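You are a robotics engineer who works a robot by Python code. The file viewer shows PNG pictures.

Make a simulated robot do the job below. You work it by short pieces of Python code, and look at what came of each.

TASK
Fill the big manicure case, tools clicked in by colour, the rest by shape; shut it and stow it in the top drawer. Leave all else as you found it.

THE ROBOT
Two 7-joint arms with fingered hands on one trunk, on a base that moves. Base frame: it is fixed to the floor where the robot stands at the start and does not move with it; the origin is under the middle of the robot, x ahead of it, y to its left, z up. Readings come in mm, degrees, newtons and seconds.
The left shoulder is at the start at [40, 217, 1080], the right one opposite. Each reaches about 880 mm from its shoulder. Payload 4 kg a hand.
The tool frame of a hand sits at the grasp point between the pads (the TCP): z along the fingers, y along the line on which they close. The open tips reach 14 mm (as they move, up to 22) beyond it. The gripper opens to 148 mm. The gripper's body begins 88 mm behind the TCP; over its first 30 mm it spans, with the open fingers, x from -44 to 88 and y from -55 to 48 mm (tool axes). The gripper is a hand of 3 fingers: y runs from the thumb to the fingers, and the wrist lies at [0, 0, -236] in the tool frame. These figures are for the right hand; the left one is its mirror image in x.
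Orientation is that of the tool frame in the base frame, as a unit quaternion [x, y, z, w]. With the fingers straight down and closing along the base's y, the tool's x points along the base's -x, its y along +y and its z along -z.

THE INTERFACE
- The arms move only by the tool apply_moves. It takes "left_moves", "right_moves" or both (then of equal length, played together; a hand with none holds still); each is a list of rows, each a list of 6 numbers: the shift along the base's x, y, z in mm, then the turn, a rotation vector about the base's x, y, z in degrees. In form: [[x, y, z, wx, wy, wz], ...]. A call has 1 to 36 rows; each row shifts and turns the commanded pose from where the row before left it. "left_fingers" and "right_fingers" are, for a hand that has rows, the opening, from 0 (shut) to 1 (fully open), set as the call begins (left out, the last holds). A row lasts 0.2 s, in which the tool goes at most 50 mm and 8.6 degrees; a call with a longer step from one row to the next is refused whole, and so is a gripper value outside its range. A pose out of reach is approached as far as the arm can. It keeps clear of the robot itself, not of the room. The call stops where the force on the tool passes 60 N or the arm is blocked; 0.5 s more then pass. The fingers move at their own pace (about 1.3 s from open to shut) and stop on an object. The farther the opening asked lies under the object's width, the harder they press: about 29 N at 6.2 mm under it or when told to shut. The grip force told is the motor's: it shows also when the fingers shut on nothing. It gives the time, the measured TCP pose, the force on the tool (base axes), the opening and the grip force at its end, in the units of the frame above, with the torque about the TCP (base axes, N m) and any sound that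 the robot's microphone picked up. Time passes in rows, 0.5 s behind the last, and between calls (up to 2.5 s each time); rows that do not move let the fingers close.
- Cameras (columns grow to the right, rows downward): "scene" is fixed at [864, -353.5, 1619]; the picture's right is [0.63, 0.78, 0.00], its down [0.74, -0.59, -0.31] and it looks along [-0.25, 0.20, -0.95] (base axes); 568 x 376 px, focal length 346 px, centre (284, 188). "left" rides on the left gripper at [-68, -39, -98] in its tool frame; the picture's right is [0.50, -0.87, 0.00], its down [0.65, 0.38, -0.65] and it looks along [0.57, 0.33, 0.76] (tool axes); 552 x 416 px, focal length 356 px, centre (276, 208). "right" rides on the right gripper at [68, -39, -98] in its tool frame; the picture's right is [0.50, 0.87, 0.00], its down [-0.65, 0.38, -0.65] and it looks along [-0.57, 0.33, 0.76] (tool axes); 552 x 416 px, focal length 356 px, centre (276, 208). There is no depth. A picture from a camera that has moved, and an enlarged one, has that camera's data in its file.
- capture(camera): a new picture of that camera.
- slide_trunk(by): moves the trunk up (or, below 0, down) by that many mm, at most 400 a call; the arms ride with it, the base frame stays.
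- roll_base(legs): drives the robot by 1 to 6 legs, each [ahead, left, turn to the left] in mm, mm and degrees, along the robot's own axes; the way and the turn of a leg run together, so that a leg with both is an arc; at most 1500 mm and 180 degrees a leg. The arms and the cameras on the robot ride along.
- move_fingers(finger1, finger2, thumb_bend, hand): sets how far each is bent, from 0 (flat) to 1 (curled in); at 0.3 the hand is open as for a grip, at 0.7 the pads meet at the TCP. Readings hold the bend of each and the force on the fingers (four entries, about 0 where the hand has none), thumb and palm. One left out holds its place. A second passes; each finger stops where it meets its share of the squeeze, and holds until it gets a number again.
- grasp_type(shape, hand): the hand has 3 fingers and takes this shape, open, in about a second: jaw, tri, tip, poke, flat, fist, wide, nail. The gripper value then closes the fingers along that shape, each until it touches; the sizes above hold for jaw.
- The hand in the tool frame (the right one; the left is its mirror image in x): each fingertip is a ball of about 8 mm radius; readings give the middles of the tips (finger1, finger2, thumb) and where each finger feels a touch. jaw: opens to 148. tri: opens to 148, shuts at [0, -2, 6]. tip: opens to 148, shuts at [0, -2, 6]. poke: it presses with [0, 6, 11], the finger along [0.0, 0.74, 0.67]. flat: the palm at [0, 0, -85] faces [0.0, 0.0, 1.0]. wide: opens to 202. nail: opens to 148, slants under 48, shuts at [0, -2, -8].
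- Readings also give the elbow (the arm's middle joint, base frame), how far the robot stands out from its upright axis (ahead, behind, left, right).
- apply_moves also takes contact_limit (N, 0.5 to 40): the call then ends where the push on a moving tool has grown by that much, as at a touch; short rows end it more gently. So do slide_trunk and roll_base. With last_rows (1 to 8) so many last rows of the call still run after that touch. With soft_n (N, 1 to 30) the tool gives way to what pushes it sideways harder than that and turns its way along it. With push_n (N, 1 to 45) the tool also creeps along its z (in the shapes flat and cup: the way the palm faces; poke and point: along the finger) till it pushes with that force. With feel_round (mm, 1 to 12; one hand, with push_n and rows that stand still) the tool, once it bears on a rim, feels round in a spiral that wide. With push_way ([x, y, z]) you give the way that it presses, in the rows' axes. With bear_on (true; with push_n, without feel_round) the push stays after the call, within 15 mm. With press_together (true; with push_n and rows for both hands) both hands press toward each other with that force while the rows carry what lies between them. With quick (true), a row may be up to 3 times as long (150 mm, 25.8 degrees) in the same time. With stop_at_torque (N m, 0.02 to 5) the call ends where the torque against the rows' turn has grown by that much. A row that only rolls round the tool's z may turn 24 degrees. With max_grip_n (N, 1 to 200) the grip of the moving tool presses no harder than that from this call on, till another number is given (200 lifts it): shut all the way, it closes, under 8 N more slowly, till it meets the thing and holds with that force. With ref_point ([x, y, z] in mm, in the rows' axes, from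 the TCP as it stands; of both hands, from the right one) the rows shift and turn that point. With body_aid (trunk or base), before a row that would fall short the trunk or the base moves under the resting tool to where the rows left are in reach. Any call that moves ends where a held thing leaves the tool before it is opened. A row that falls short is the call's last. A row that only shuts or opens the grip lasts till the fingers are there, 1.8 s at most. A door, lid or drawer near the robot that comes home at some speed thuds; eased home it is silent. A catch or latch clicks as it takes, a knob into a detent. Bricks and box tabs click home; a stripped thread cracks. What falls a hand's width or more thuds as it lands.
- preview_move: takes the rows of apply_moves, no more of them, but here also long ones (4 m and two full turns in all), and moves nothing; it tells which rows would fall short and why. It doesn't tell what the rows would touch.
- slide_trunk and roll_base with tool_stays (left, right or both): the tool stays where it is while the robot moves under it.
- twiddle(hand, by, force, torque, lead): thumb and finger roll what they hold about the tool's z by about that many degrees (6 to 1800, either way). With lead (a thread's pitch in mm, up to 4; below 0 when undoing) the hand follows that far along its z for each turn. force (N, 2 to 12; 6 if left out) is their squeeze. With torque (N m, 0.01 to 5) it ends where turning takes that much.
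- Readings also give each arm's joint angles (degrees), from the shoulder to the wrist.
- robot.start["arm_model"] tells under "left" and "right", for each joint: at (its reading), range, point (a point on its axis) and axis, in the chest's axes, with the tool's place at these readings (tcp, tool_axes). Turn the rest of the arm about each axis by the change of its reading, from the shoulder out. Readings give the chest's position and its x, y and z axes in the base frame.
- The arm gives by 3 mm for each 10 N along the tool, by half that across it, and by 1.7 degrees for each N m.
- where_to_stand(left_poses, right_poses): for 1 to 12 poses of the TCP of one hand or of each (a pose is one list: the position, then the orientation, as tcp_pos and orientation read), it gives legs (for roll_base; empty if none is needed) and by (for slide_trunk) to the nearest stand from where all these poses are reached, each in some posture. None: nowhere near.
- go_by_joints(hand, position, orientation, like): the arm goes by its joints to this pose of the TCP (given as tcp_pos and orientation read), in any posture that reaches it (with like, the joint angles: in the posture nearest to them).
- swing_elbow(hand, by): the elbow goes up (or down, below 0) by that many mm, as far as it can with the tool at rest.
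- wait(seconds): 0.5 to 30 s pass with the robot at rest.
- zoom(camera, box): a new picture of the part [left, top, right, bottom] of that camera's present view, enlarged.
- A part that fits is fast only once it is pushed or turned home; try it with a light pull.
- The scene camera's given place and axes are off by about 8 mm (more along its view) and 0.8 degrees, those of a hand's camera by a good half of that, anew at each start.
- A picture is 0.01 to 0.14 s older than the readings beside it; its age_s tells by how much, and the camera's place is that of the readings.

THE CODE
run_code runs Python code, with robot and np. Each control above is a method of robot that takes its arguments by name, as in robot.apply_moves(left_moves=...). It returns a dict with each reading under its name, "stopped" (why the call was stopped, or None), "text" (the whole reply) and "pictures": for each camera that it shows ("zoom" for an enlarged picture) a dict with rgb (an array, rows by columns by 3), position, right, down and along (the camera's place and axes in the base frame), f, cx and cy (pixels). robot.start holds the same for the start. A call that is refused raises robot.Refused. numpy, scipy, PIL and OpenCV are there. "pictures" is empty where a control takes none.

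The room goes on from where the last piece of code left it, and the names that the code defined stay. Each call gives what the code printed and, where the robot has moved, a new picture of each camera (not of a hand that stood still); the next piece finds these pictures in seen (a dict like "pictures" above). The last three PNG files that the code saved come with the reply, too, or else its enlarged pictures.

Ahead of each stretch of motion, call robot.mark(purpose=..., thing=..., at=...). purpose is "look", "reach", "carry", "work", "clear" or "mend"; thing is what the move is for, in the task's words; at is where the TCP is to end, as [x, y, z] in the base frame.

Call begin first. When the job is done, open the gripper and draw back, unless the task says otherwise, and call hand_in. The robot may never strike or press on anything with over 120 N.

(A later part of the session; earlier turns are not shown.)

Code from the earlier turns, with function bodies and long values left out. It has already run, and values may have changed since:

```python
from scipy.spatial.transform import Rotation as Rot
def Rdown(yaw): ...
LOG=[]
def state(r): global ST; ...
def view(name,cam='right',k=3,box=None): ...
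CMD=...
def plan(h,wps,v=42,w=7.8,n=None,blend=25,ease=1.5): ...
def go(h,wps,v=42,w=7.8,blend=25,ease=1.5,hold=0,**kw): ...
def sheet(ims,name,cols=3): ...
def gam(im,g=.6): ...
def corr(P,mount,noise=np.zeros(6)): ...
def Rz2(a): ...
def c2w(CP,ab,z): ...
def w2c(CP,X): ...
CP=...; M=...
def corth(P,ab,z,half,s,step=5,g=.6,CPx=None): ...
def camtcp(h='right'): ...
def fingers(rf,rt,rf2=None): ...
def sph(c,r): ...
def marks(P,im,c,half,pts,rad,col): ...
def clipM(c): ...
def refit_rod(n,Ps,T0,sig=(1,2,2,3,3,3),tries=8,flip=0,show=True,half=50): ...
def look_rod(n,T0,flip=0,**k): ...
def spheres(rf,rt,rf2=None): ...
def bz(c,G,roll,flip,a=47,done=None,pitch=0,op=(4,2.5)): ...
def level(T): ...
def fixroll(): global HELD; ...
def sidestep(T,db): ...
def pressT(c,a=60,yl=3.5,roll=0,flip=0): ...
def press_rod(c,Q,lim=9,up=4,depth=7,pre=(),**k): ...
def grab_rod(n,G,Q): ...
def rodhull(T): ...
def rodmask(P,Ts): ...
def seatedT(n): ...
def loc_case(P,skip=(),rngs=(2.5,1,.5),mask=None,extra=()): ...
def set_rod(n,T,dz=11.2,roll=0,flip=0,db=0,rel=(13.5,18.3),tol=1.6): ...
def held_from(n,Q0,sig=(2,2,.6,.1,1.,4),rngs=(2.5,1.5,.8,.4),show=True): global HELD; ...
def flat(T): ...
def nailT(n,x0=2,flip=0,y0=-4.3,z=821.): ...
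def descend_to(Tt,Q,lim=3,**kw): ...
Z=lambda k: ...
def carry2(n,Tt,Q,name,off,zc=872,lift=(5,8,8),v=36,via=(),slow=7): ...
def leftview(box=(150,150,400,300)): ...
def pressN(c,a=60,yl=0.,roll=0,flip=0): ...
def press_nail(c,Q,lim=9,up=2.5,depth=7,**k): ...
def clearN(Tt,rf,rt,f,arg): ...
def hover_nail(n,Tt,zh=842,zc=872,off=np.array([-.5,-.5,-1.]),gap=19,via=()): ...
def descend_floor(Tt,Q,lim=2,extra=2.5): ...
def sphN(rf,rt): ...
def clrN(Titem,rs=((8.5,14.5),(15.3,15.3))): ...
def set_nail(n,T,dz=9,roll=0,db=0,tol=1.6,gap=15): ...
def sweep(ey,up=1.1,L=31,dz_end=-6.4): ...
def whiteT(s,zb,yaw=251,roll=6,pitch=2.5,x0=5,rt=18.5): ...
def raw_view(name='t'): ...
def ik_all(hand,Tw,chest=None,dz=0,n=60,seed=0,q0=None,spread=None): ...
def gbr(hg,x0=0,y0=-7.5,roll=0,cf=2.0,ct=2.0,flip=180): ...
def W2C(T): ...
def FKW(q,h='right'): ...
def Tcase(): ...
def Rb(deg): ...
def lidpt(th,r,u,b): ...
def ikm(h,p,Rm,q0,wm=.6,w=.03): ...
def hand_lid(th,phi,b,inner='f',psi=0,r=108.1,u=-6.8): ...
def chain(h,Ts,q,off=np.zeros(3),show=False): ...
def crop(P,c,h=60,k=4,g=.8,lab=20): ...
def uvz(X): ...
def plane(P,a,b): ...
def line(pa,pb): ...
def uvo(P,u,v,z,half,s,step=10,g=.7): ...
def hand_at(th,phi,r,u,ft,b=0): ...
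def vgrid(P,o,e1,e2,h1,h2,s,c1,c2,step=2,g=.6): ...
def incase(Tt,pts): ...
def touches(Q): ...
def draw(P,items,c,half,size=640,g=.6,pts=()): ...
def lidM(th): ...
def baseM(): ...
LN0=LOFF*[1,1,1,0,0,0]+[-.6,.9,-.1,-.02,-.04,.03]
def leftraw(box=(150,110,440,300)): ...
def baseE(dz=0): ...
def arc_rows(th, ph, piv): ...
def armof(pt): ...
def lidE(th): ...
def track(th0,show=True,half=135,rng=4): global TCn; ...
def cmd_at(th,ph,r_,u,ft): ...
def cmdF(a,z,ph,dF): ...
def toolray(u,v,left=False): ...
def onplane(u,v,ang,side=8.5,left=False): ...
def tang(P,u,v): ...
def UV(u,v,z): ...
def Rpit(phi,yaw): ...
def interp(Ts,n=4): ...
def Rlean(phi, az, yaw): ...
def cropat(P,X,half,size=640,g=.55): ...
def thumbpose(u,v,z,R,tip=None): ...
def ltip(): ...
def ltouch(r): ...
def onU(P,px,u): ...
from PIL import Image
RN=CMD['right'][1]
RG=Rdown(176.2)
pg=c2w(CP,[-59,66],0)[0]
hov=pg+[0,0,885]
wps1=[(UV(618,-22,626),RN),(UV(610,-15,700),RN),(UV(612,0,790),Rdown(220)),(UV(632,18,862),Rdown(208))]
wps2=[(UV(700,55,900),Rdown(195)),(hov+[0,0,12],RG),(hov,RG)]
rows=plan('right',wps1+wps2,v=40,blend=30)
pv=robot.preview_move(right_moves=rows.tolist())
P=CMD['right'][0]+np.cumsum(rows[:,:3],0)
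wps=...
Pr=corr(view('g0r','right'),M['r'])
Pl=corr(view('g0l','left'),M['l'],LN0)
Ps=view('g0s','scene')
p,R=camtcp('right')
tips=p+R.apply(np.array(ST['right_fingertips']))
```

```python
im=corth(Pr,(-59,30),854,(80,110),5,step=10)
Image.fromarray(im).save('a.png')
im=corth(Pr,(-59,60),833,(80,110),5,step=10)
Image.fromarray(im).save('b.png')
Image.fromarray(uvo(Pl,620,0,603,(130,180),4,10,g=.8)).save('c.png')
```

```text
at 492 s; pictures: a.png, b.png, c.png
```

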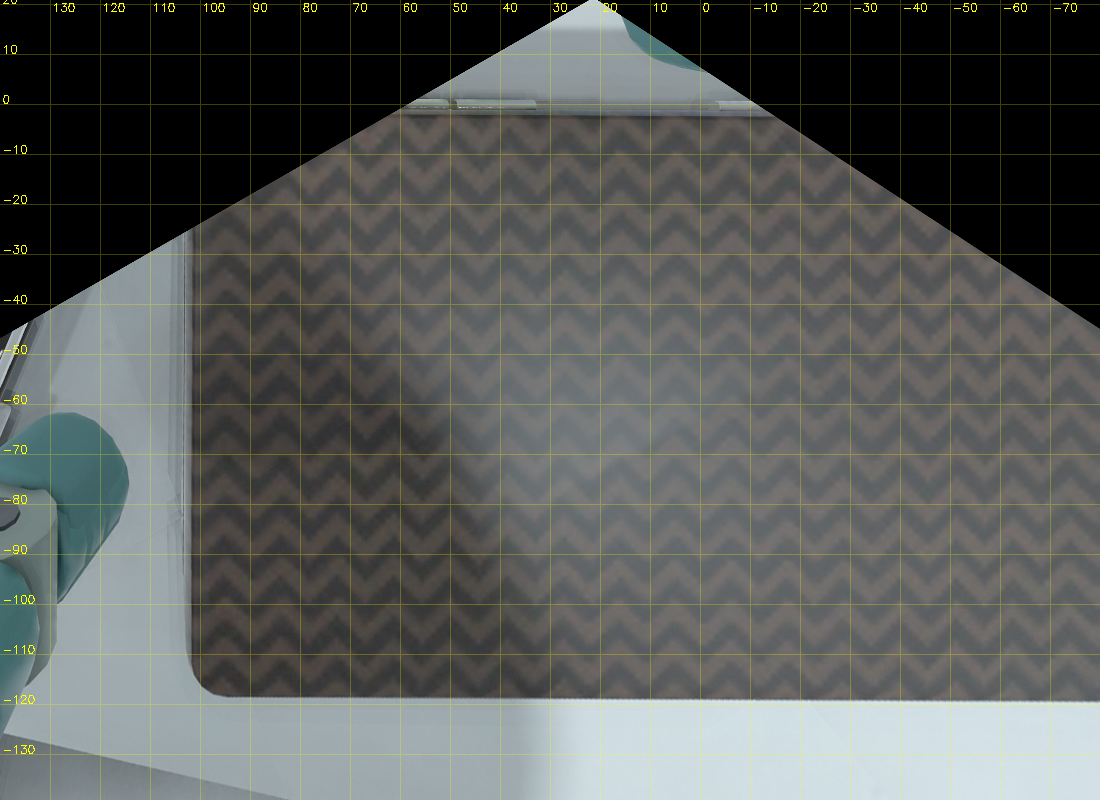

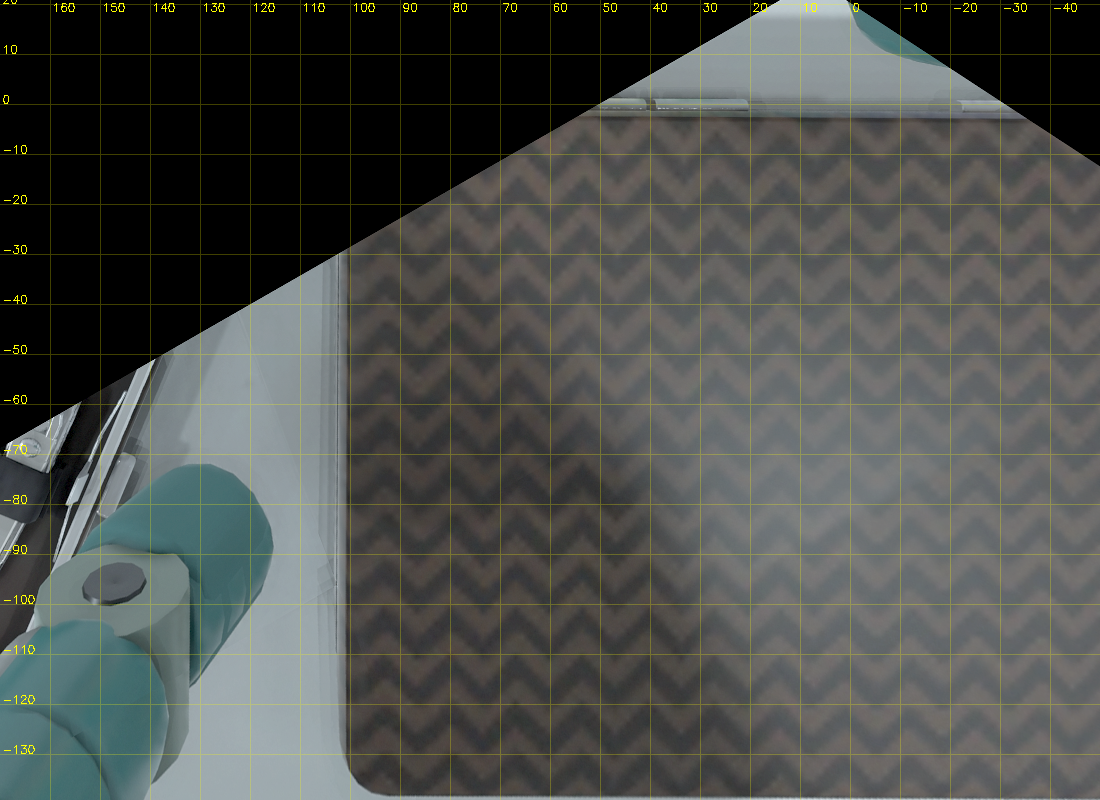

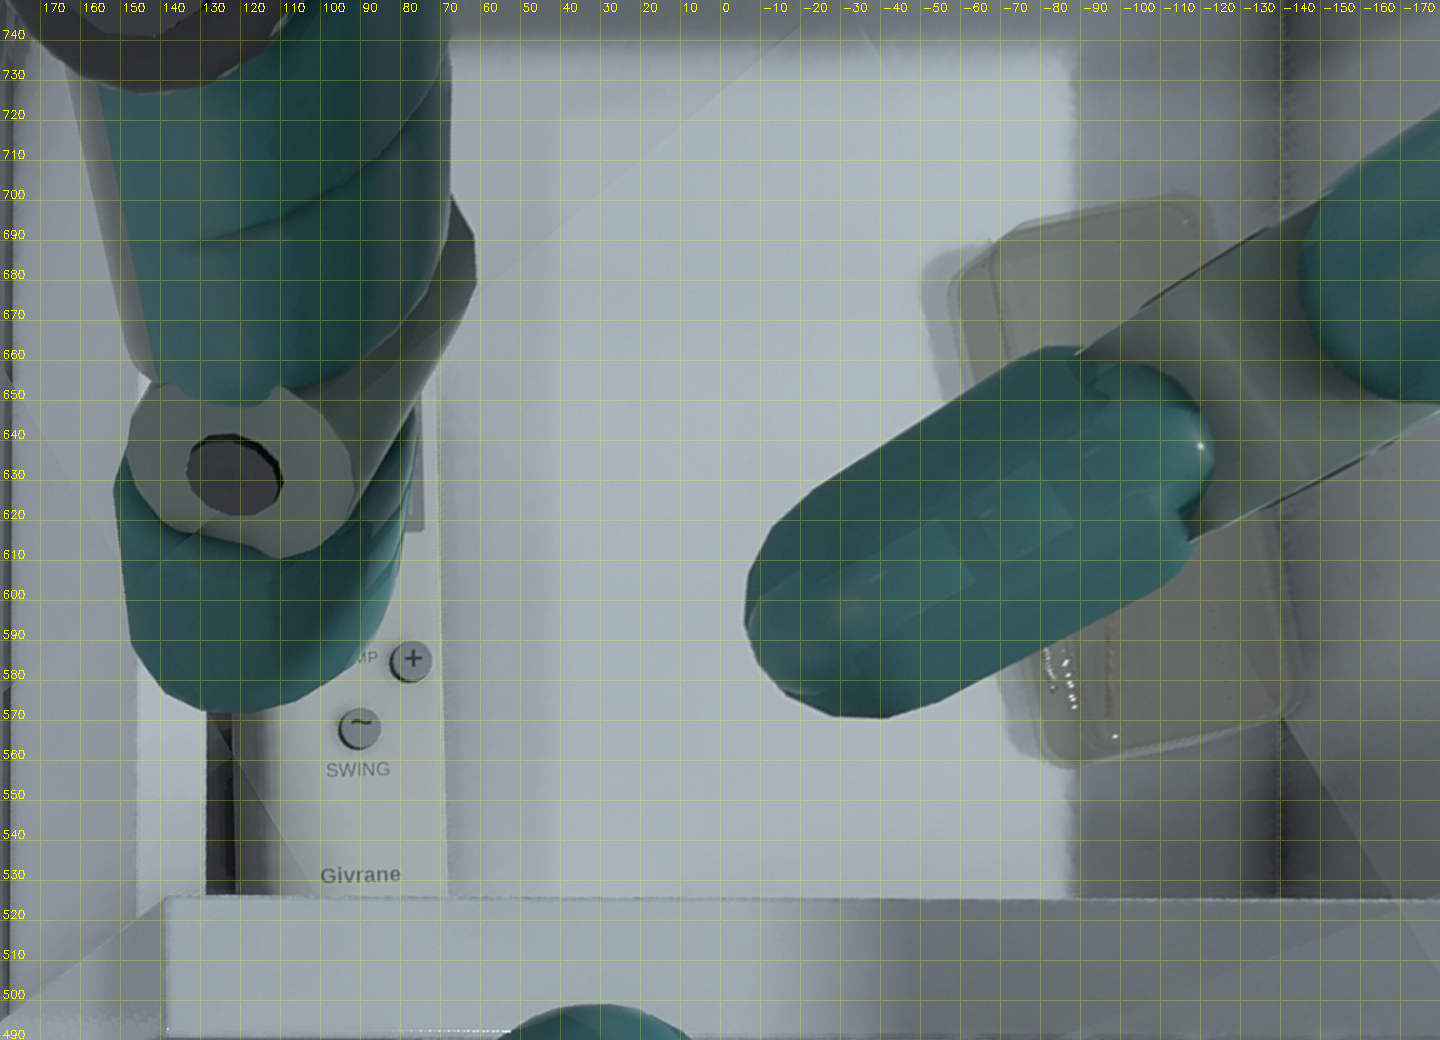

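```python
ea_=np.r_[Rz2(CP[2])[:,0],0];eb_=np.r_[Rz2(CP[2])[:,1],0]
RG2=Rot.from_rotvec(-np.radians(6)*ea_)*Rdown(176.4)
err=camtcp('right')[0]-CMD['right'][0]
tg=c2w(CP,[-60,67.8],835.5)[0]
robot.mark(purpose='reach',thing='big manicure case',at=tg.tolist())
r=go('right',[(tg-err+[0,0,25],RG2),(tg-err,RG2)],v=8,w=2,contact_limit=3,max_grip_n=18)
p,R=camtcp('right');tips=p+R.apply(np.array(ST['right_fingertips']))
print(w2c(CP,tips),tips[:,2], w2c(CP,p),p[2])
Pr=corr(view('g1r','right'),M['r']);Pl=corr(view('g1l','left'),M['l'],LN0);Ps=view('g1s','scene')
Image.fromarray(gam(Pr['rgb'],.6)).save('a.png')
Image.fromarray(gam(Ps['rgb'][450:950,700:1300],.7)).resize((1200,1000)).save('c.png')
```

```text
right t 494.3 tcp [ 806.48 -122.52  834.29] err [-0.02  1.45 -2.36] rot [ 0.14 -0.03 -0.25] F [0.3, 0.1, -0.4] gap 106.2 grip 0.1 stopped None
   tips [[75.2, 43.0, 3.8], [-75.0, 42.7, 4.0], [0.1, -51.1, 5.8]] ff [0.0, 0.0, 0.0, 0.0, 0.0, 0.0]
[[  15.69   22.74]
 [-134.51   23.16]
 [ -59.32  116.22]] [834.9  834.66 823.3 ] [[-59.47  65.97]] 834.285193646768
at 494 s; pictures: scene, right, a.png, c.png
```

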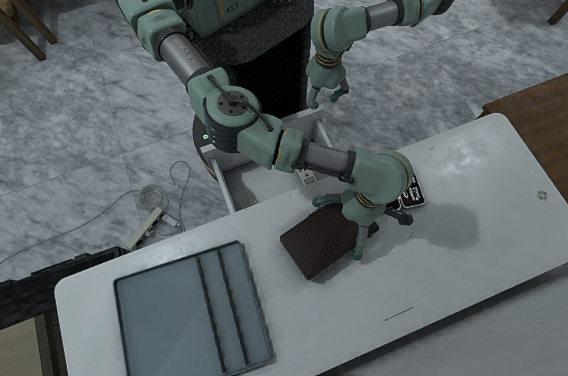

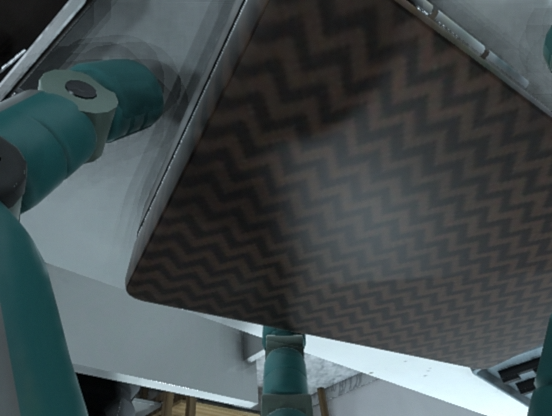

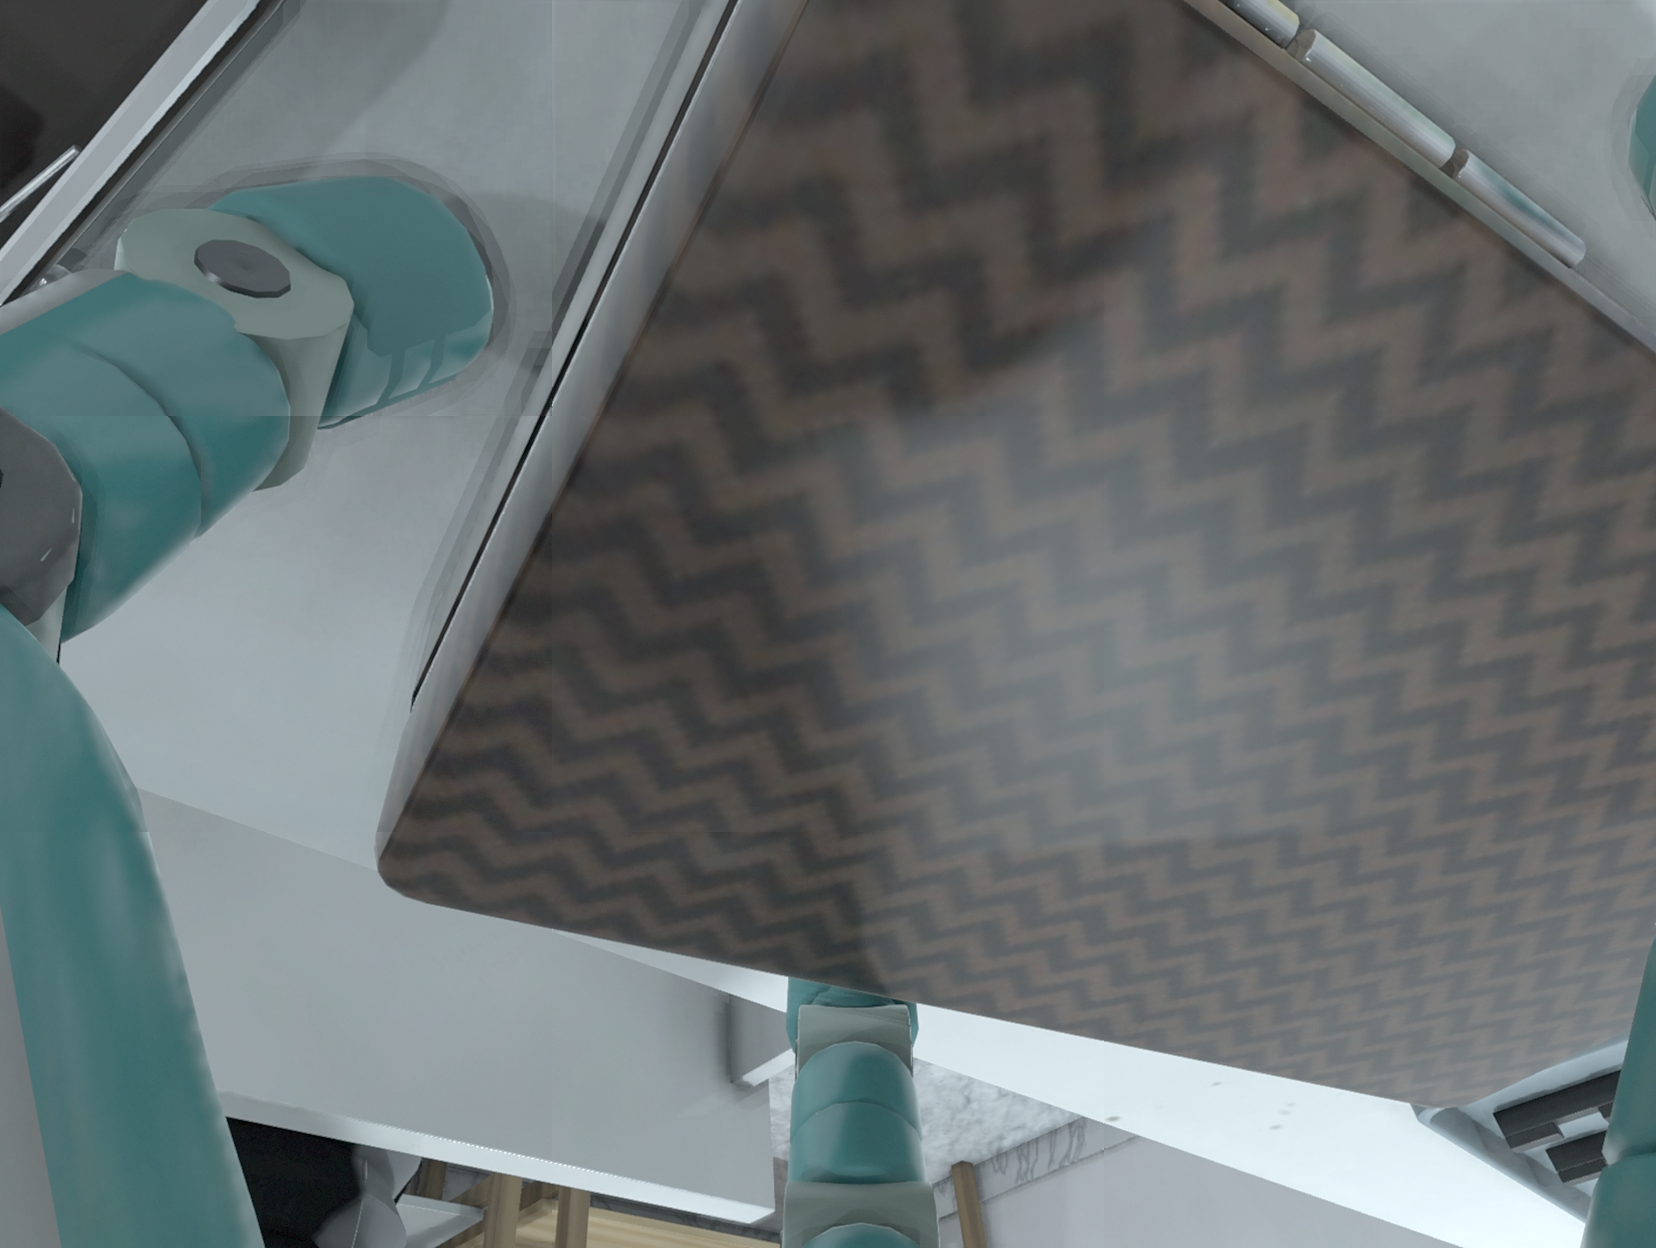

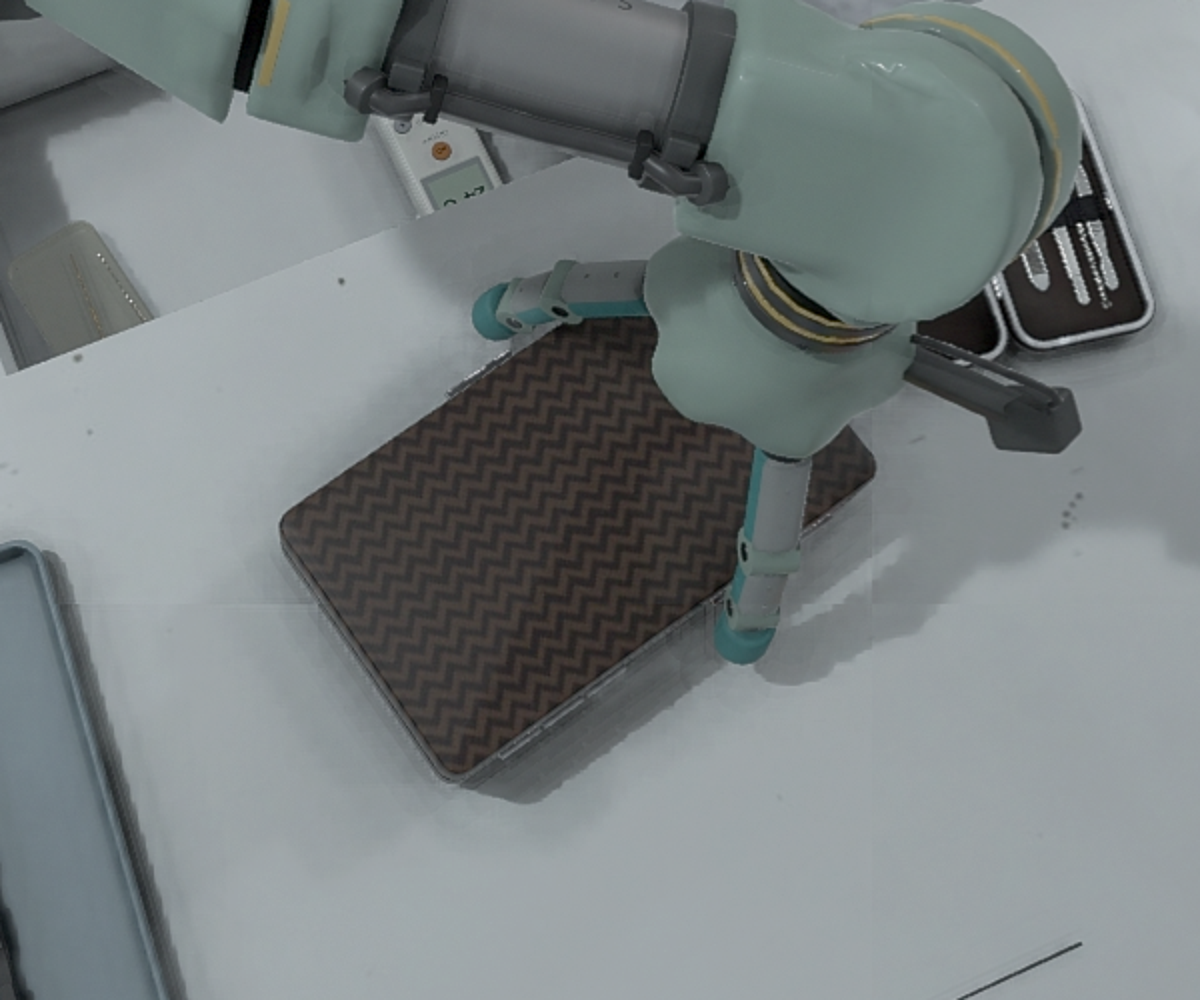

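```python
robot.mark(purpose='reach',thing='big manicure case',at=tg.tolist())
r=fingers(68,35)
print(r['text'])
p,R=camtcp('right');tips=p+R.apply(np.array(ST['right_fingertips']))
print(w2c(CP,tips),tips[:,2], w2c(CP,p),p[2])
Pr=corr(view('g2r','right'),M['r']);Ps=view('g2s','scene')
Image.fromarray(gam(Pr['rgb'],.6)).save('a.png')
Image.fromarray(gam(Ps['rgb'][450:950,700:1300],.7)).resize((1200,1000)).save('c.png')
```

```text
right t 495.9 tcp [ 805.92 -122.73  835.4 ] err [-0.58  1.24 -1.25] rot [ 0.26 -0.03 -0.33] F [0.21, 0.43, -0.35] gap 83.1 grip 4.9 stopped None
   tips [[65.2, 35.6, 4.6], [-64.4, 35.3, 4.9], [-0.4, -38.1, 4.9]] ff [4.9, 4.5, 0.0, 0.0, 0.0, 0.1]
  >> right_touch: [[59.5, 35.7, 5.1], [-58.5, 35.1, 5.4], -]
time_s: 495.9
left_tcp_pos: [505.5, 46.0, 826.4]
left_orientation: [0.918, -0.396, -0.004, 0.003]
left_contact_force: [0.5, -0.5, -0.7]
left_mean force: [-0.07, -0.11, 0.04]
left_moment: [-0.01, 0.02, -0.02]
left_finger_gap: 41.0
left_grip_force: 0.1
left_shape: jaw
left_bend: [0.59, 0.59, 0.59]
left_finger forces: [0.0, 0.1, 0.1, 0.1, 0.0, 0.0]
left_fingertips: [[-24.2, 14.4, 5.6], [23.8, 13.7, 5.8], [-0.4, -27.6, 6.0]]
left_joint angles: [83.6, 21.7, -86.1, 127.1, -132.3, 116.1, 109.8]
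left_elbow: [546.5, 323.4, 1041.7]
right_tcp_pos: [805.4, -123.9, 834.0]
right_orientation: [0.998, -0.035, -0.002, 0.051]
right_contact_force: [0.7, -2.3, -0.3]
right_mean force: [0.21, 0.43, -0.35]
right_moment: [0.02, 0.03, -0.02]
right_finger_gap: 83.1
right_grip_force: 4.9
right_shape: fingers
right_bend: [0.34, 0.35, 0.53]
right_finger forces: [4.9, 4.5, 0.0, 0.0, 0.0, 0.1]
right_fingertips: [[65.2, 35.6, 4.6], [-64.4, 35.3, 4.9], [-0.4, -38.1, 4.9]]
right_touch: [[59.5, 35.7, 5.1], [-58.5, 35.1, 5.4], -]
right_joint angles: [93.3, 8.4, -101.6, 46.1, -118.2, 106.4, -82.6]
right_elbow: [561.6, -242.3, 1093.1]
trunk travel left (down, up): [-250.0, 256.0]
robot x, y, heading: [155.4, -1.5, 0.1]
stands out: [746.0, 276.0, 385.0, 316.0]
chest position: [162.9, -1.9, 1080.8]
chest axes: [[1.0, 0.0002, -0.0054], [-0.0002, 1.0, 0.0002], [0.0054, -0.0002, 1.0]]
[[   5.1    29.69]
 [-124.5    30.26]
 [ -60.33  103.15]] [834.37 834.05 826.71] [[-60.01  65.73]] 835.3950366550471
at 496 s; pictures: scene, right, a.png, c.png
```

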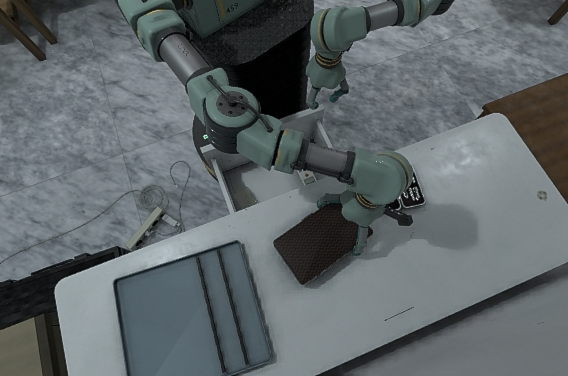

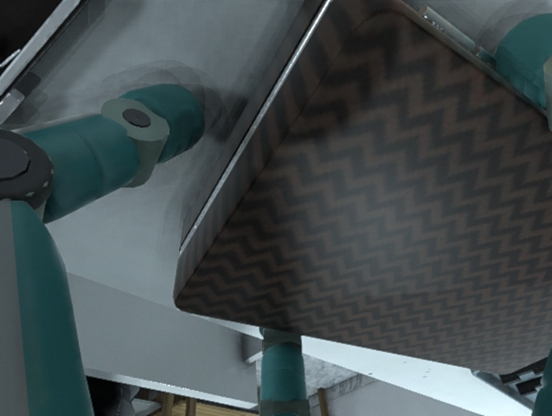

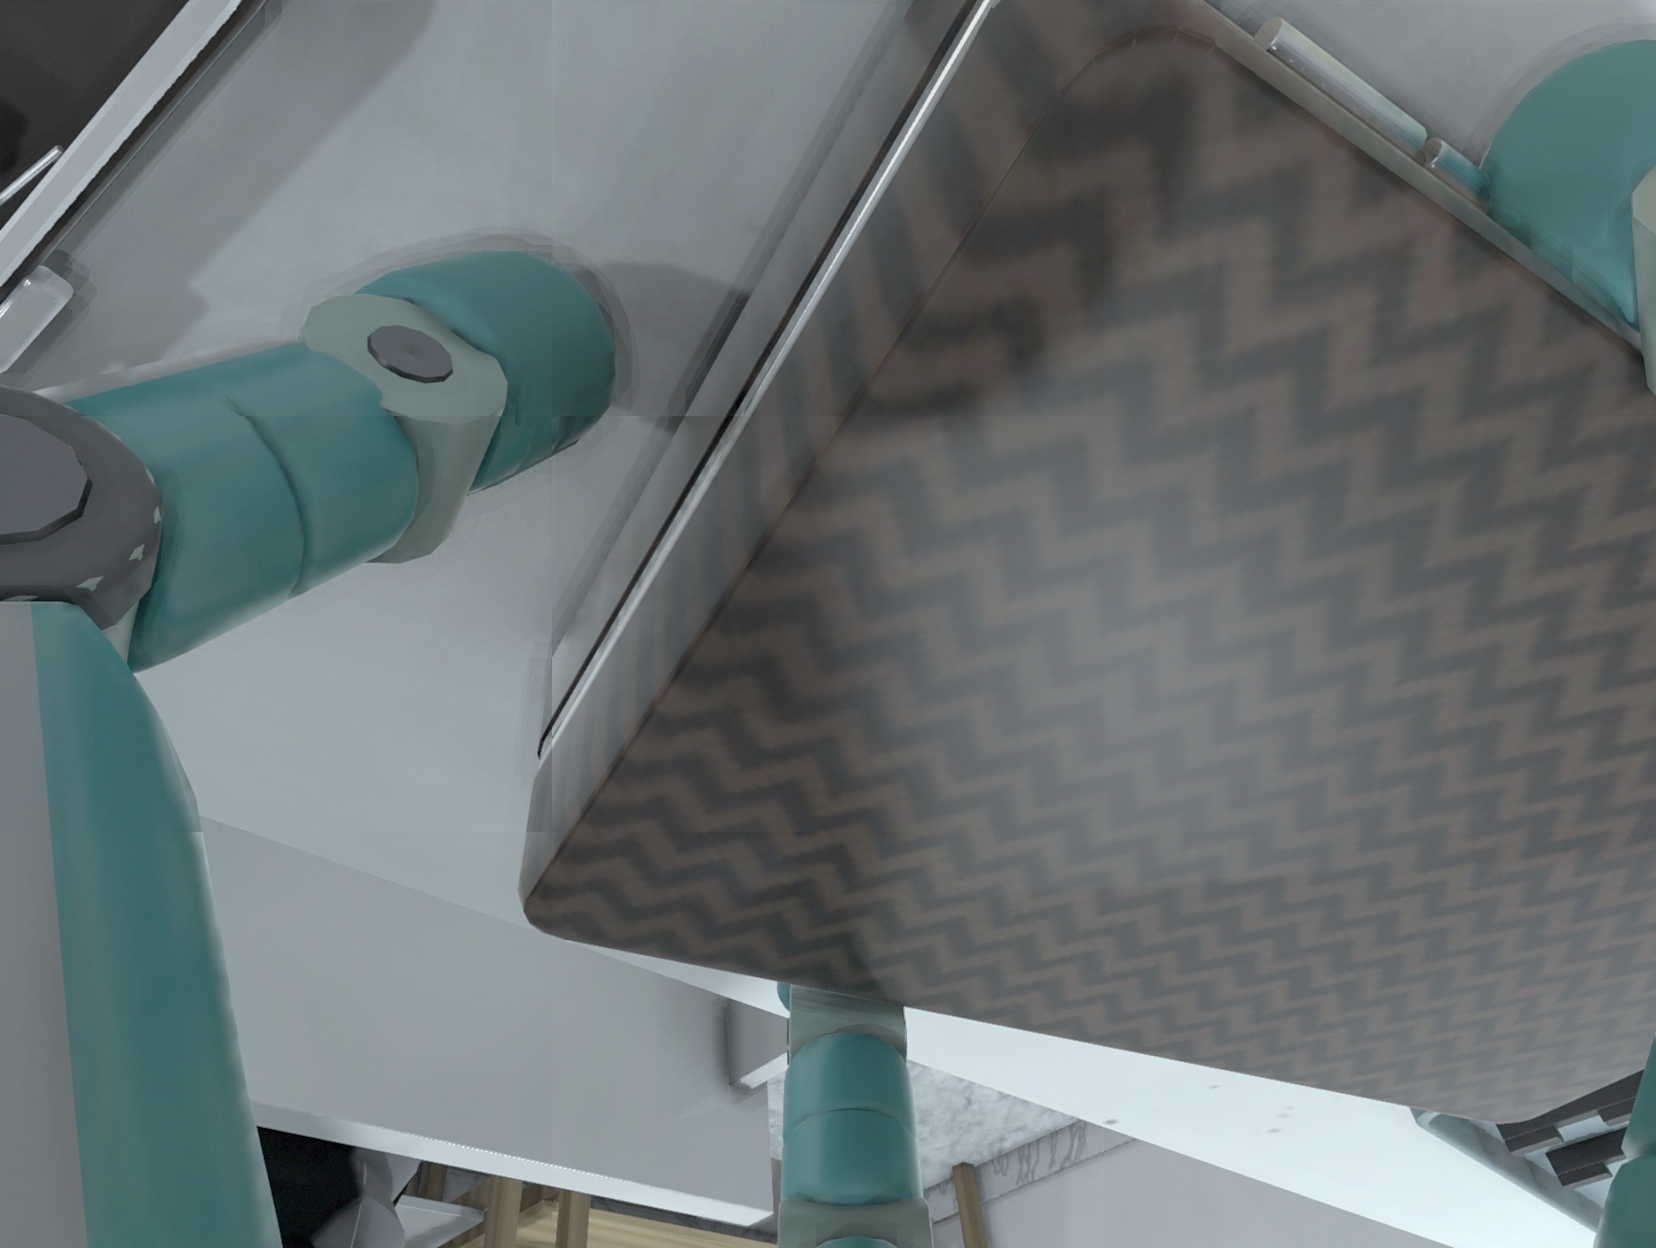

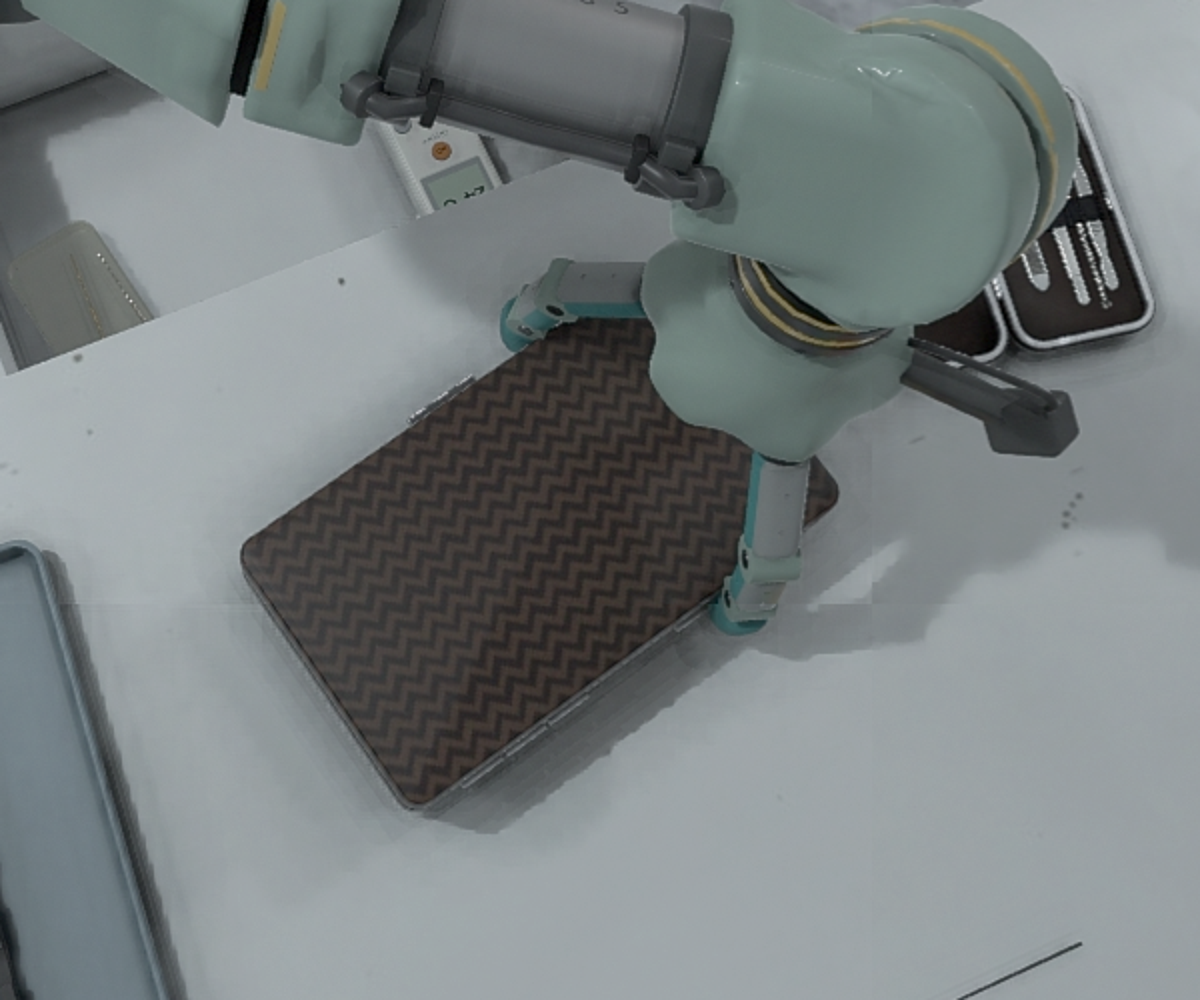

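```python
Image.fromarray(corth(Pr,(-59,40),854,(75,80),6,step=10)).save('a.png')
Image.fromarray(corth(Pr,(-59,70),833,(75,60),6,step=10)).save('b.png')
for L in LOG[-4:]: print(L['time_s'],L['right_bend'],L['right_fingertips'])
```

```text
490.3 [0.46, 0.46, 0.46] [[44.8, 25.7, 6.0], [-44.9, 26.1, 6.3], [0.1, -51.1, 5.8]]
491.7 [0.27, 0.27, 0.4] [[75.2, 43.0, 3.8], [-73.9, 42.3, 4.0], [0.1, -51.1, 5.8]]
494.3 [0.26, 0.26, 0.39] [[75.2, 43.0, 3.8], [-75.0, 42.7, 4.0], [0.1, -51.1, 5.8]]
495.9 [0.34, 0.35, 0.53] [[65.2, 35.6, 4.6], [-64.4, 35.3, 4.9], [-0.4, -38.1, 4.9]]
at 496 s; pictures: a.png, b.png
```

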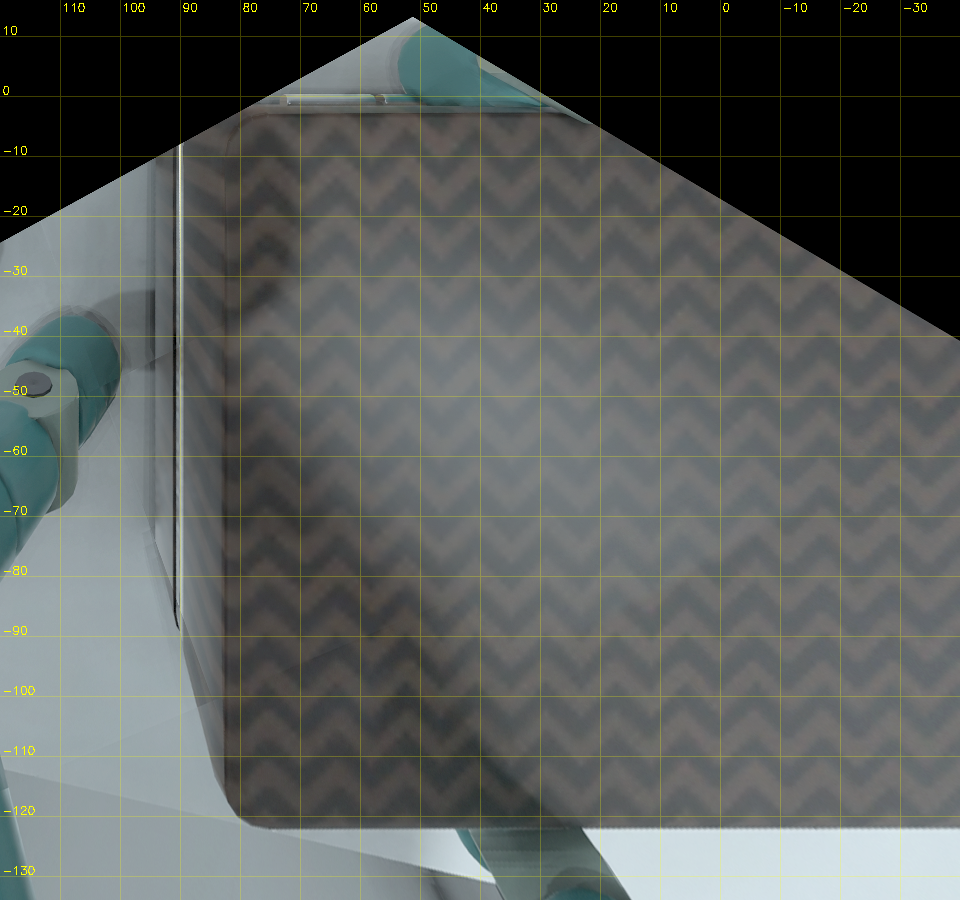

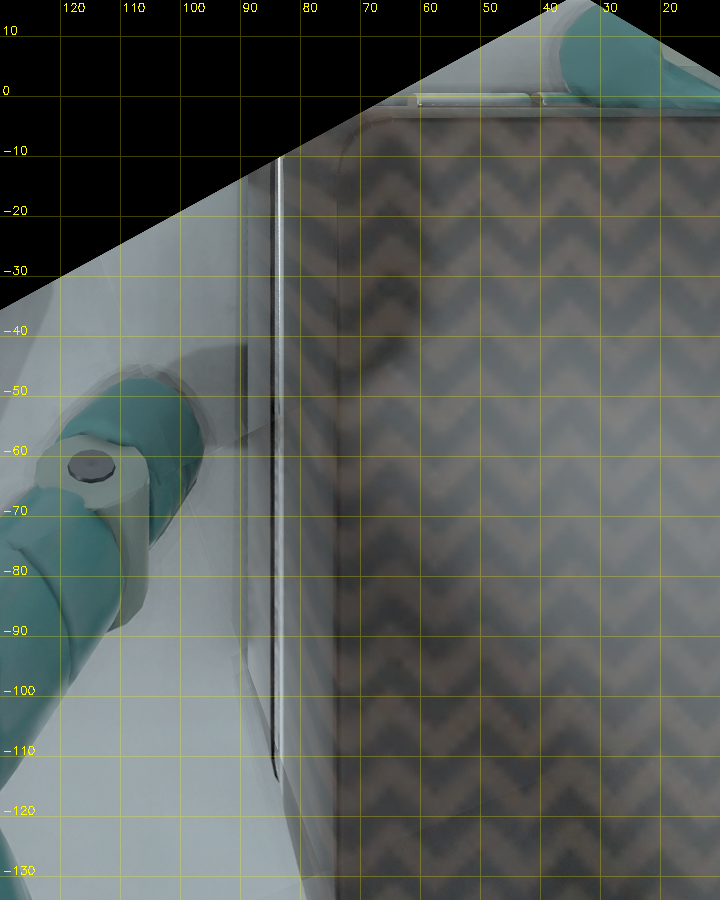

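```python
tg2=c2w(CP,[-60.3,47.2],835)[0]
robot.mark(purpose='mend',thing='big manicure case',at=tg2.tolist())
r=fingers(83,48)
Pr=corr(view('g3r','right'),M['r'])
Image.fromarray(corth(Pr,(-59,70),833,(75,60),6,step=10)).save('b.png')
print(ST['right_bend'])
```

```text
right t 497.4 tcp [ 806.22 -121.75  834.38] err [-0.28  2.22 -2.26] rot [ 0.25 -0.05 -0.25] F [0.46, -0.82, 0.92] gap 102.7 grip 0.0 stopped None
   tips [[77.0, 43.4, 3.2], [-74.2, 41.0, 3.5], [-0.7, -46.5, 6.3]] ff [0.0, 0.0, 0.0, 0.1, 0.0, 0.1]
[0.25, 0.27, 0.42]
at 497 s; pictures: scene, right, b.png
```

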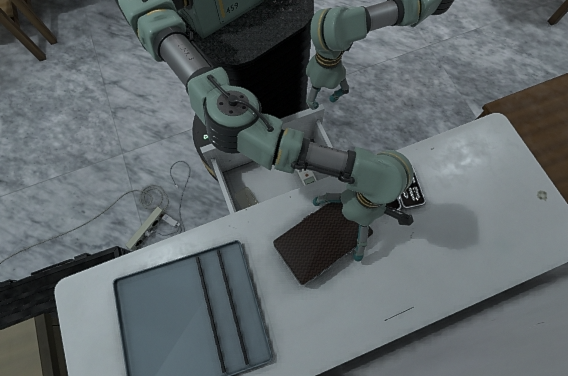

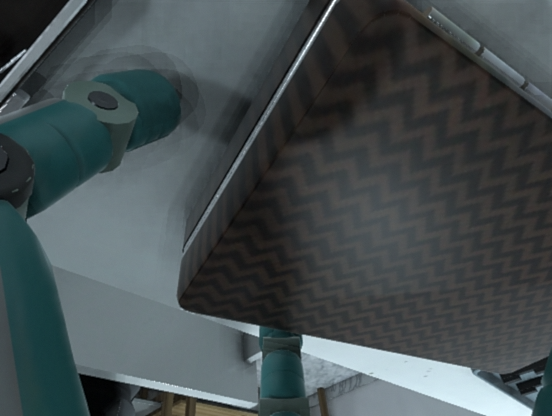

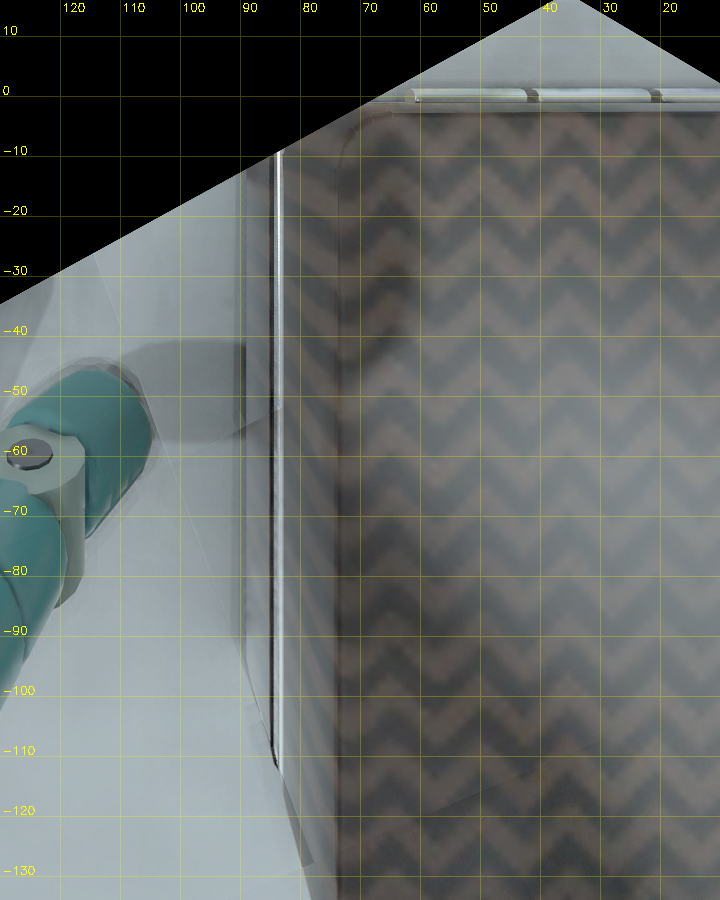

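```python
r=go('right',[(CMD['right'][0]-eb_*17.8-ea_*0.3,RG2)],v=7,w=2)
Pr=corr(view('g4r','right'),M['r'])
i1=corth(Pr,(-59,60),833,(75,50),6,step=10)
print(w2c(CP,camtcp('right')[0]))
r=fingers(68,None)
Pr=corr(view('g5r','right'),M['r'])
i2=corth(Pr,(-59,60),833,(75,50),6,step=10)
sheet([i1,i2],'a.png',2)
print(ST['right_bend'])
```

```text
right t 499.1 tcp [ 805.57 -139.44  834.76] err [ 0.55  2.27 -1.88] rot [ 0.24 -0.07 -0.34] F [0.4, 0.5, 0.2] gap 97.6 grip 0.2 stopped None
   tips [[72.0, 42.3, 4.2], [-71.5, 41.7, 5.2], [0.0, -45.4, 4.2]] ff [0.0, 0.0, 0.0, 0.0, 0.2, 0.1]
[[-59.26  49.03]]
right t 501.5 tcp [ 805.02 -139.16  834.07] err [-0.    2.55 -2.57] rot [ 0.42 -0.03 -0.33] F [-0.26, -0.63, 0.02] gap 91.0 grip 4.5 stopped None
   tips [[66.3, 36.9, 4.3], [-61.3, 36.2, 4.4], [0.4, -46.1, 6.1]] ff [4.2, 4.5, 0.1, 0.1, 0.2, 0.1]
  >> right_touch: [[60.0, 37.1, 2.9], [-55.7, 36.0, 6.0], -]
[0.33, 0.36, 0.44]
at 502 s; pictures: scene, right, a.png
```

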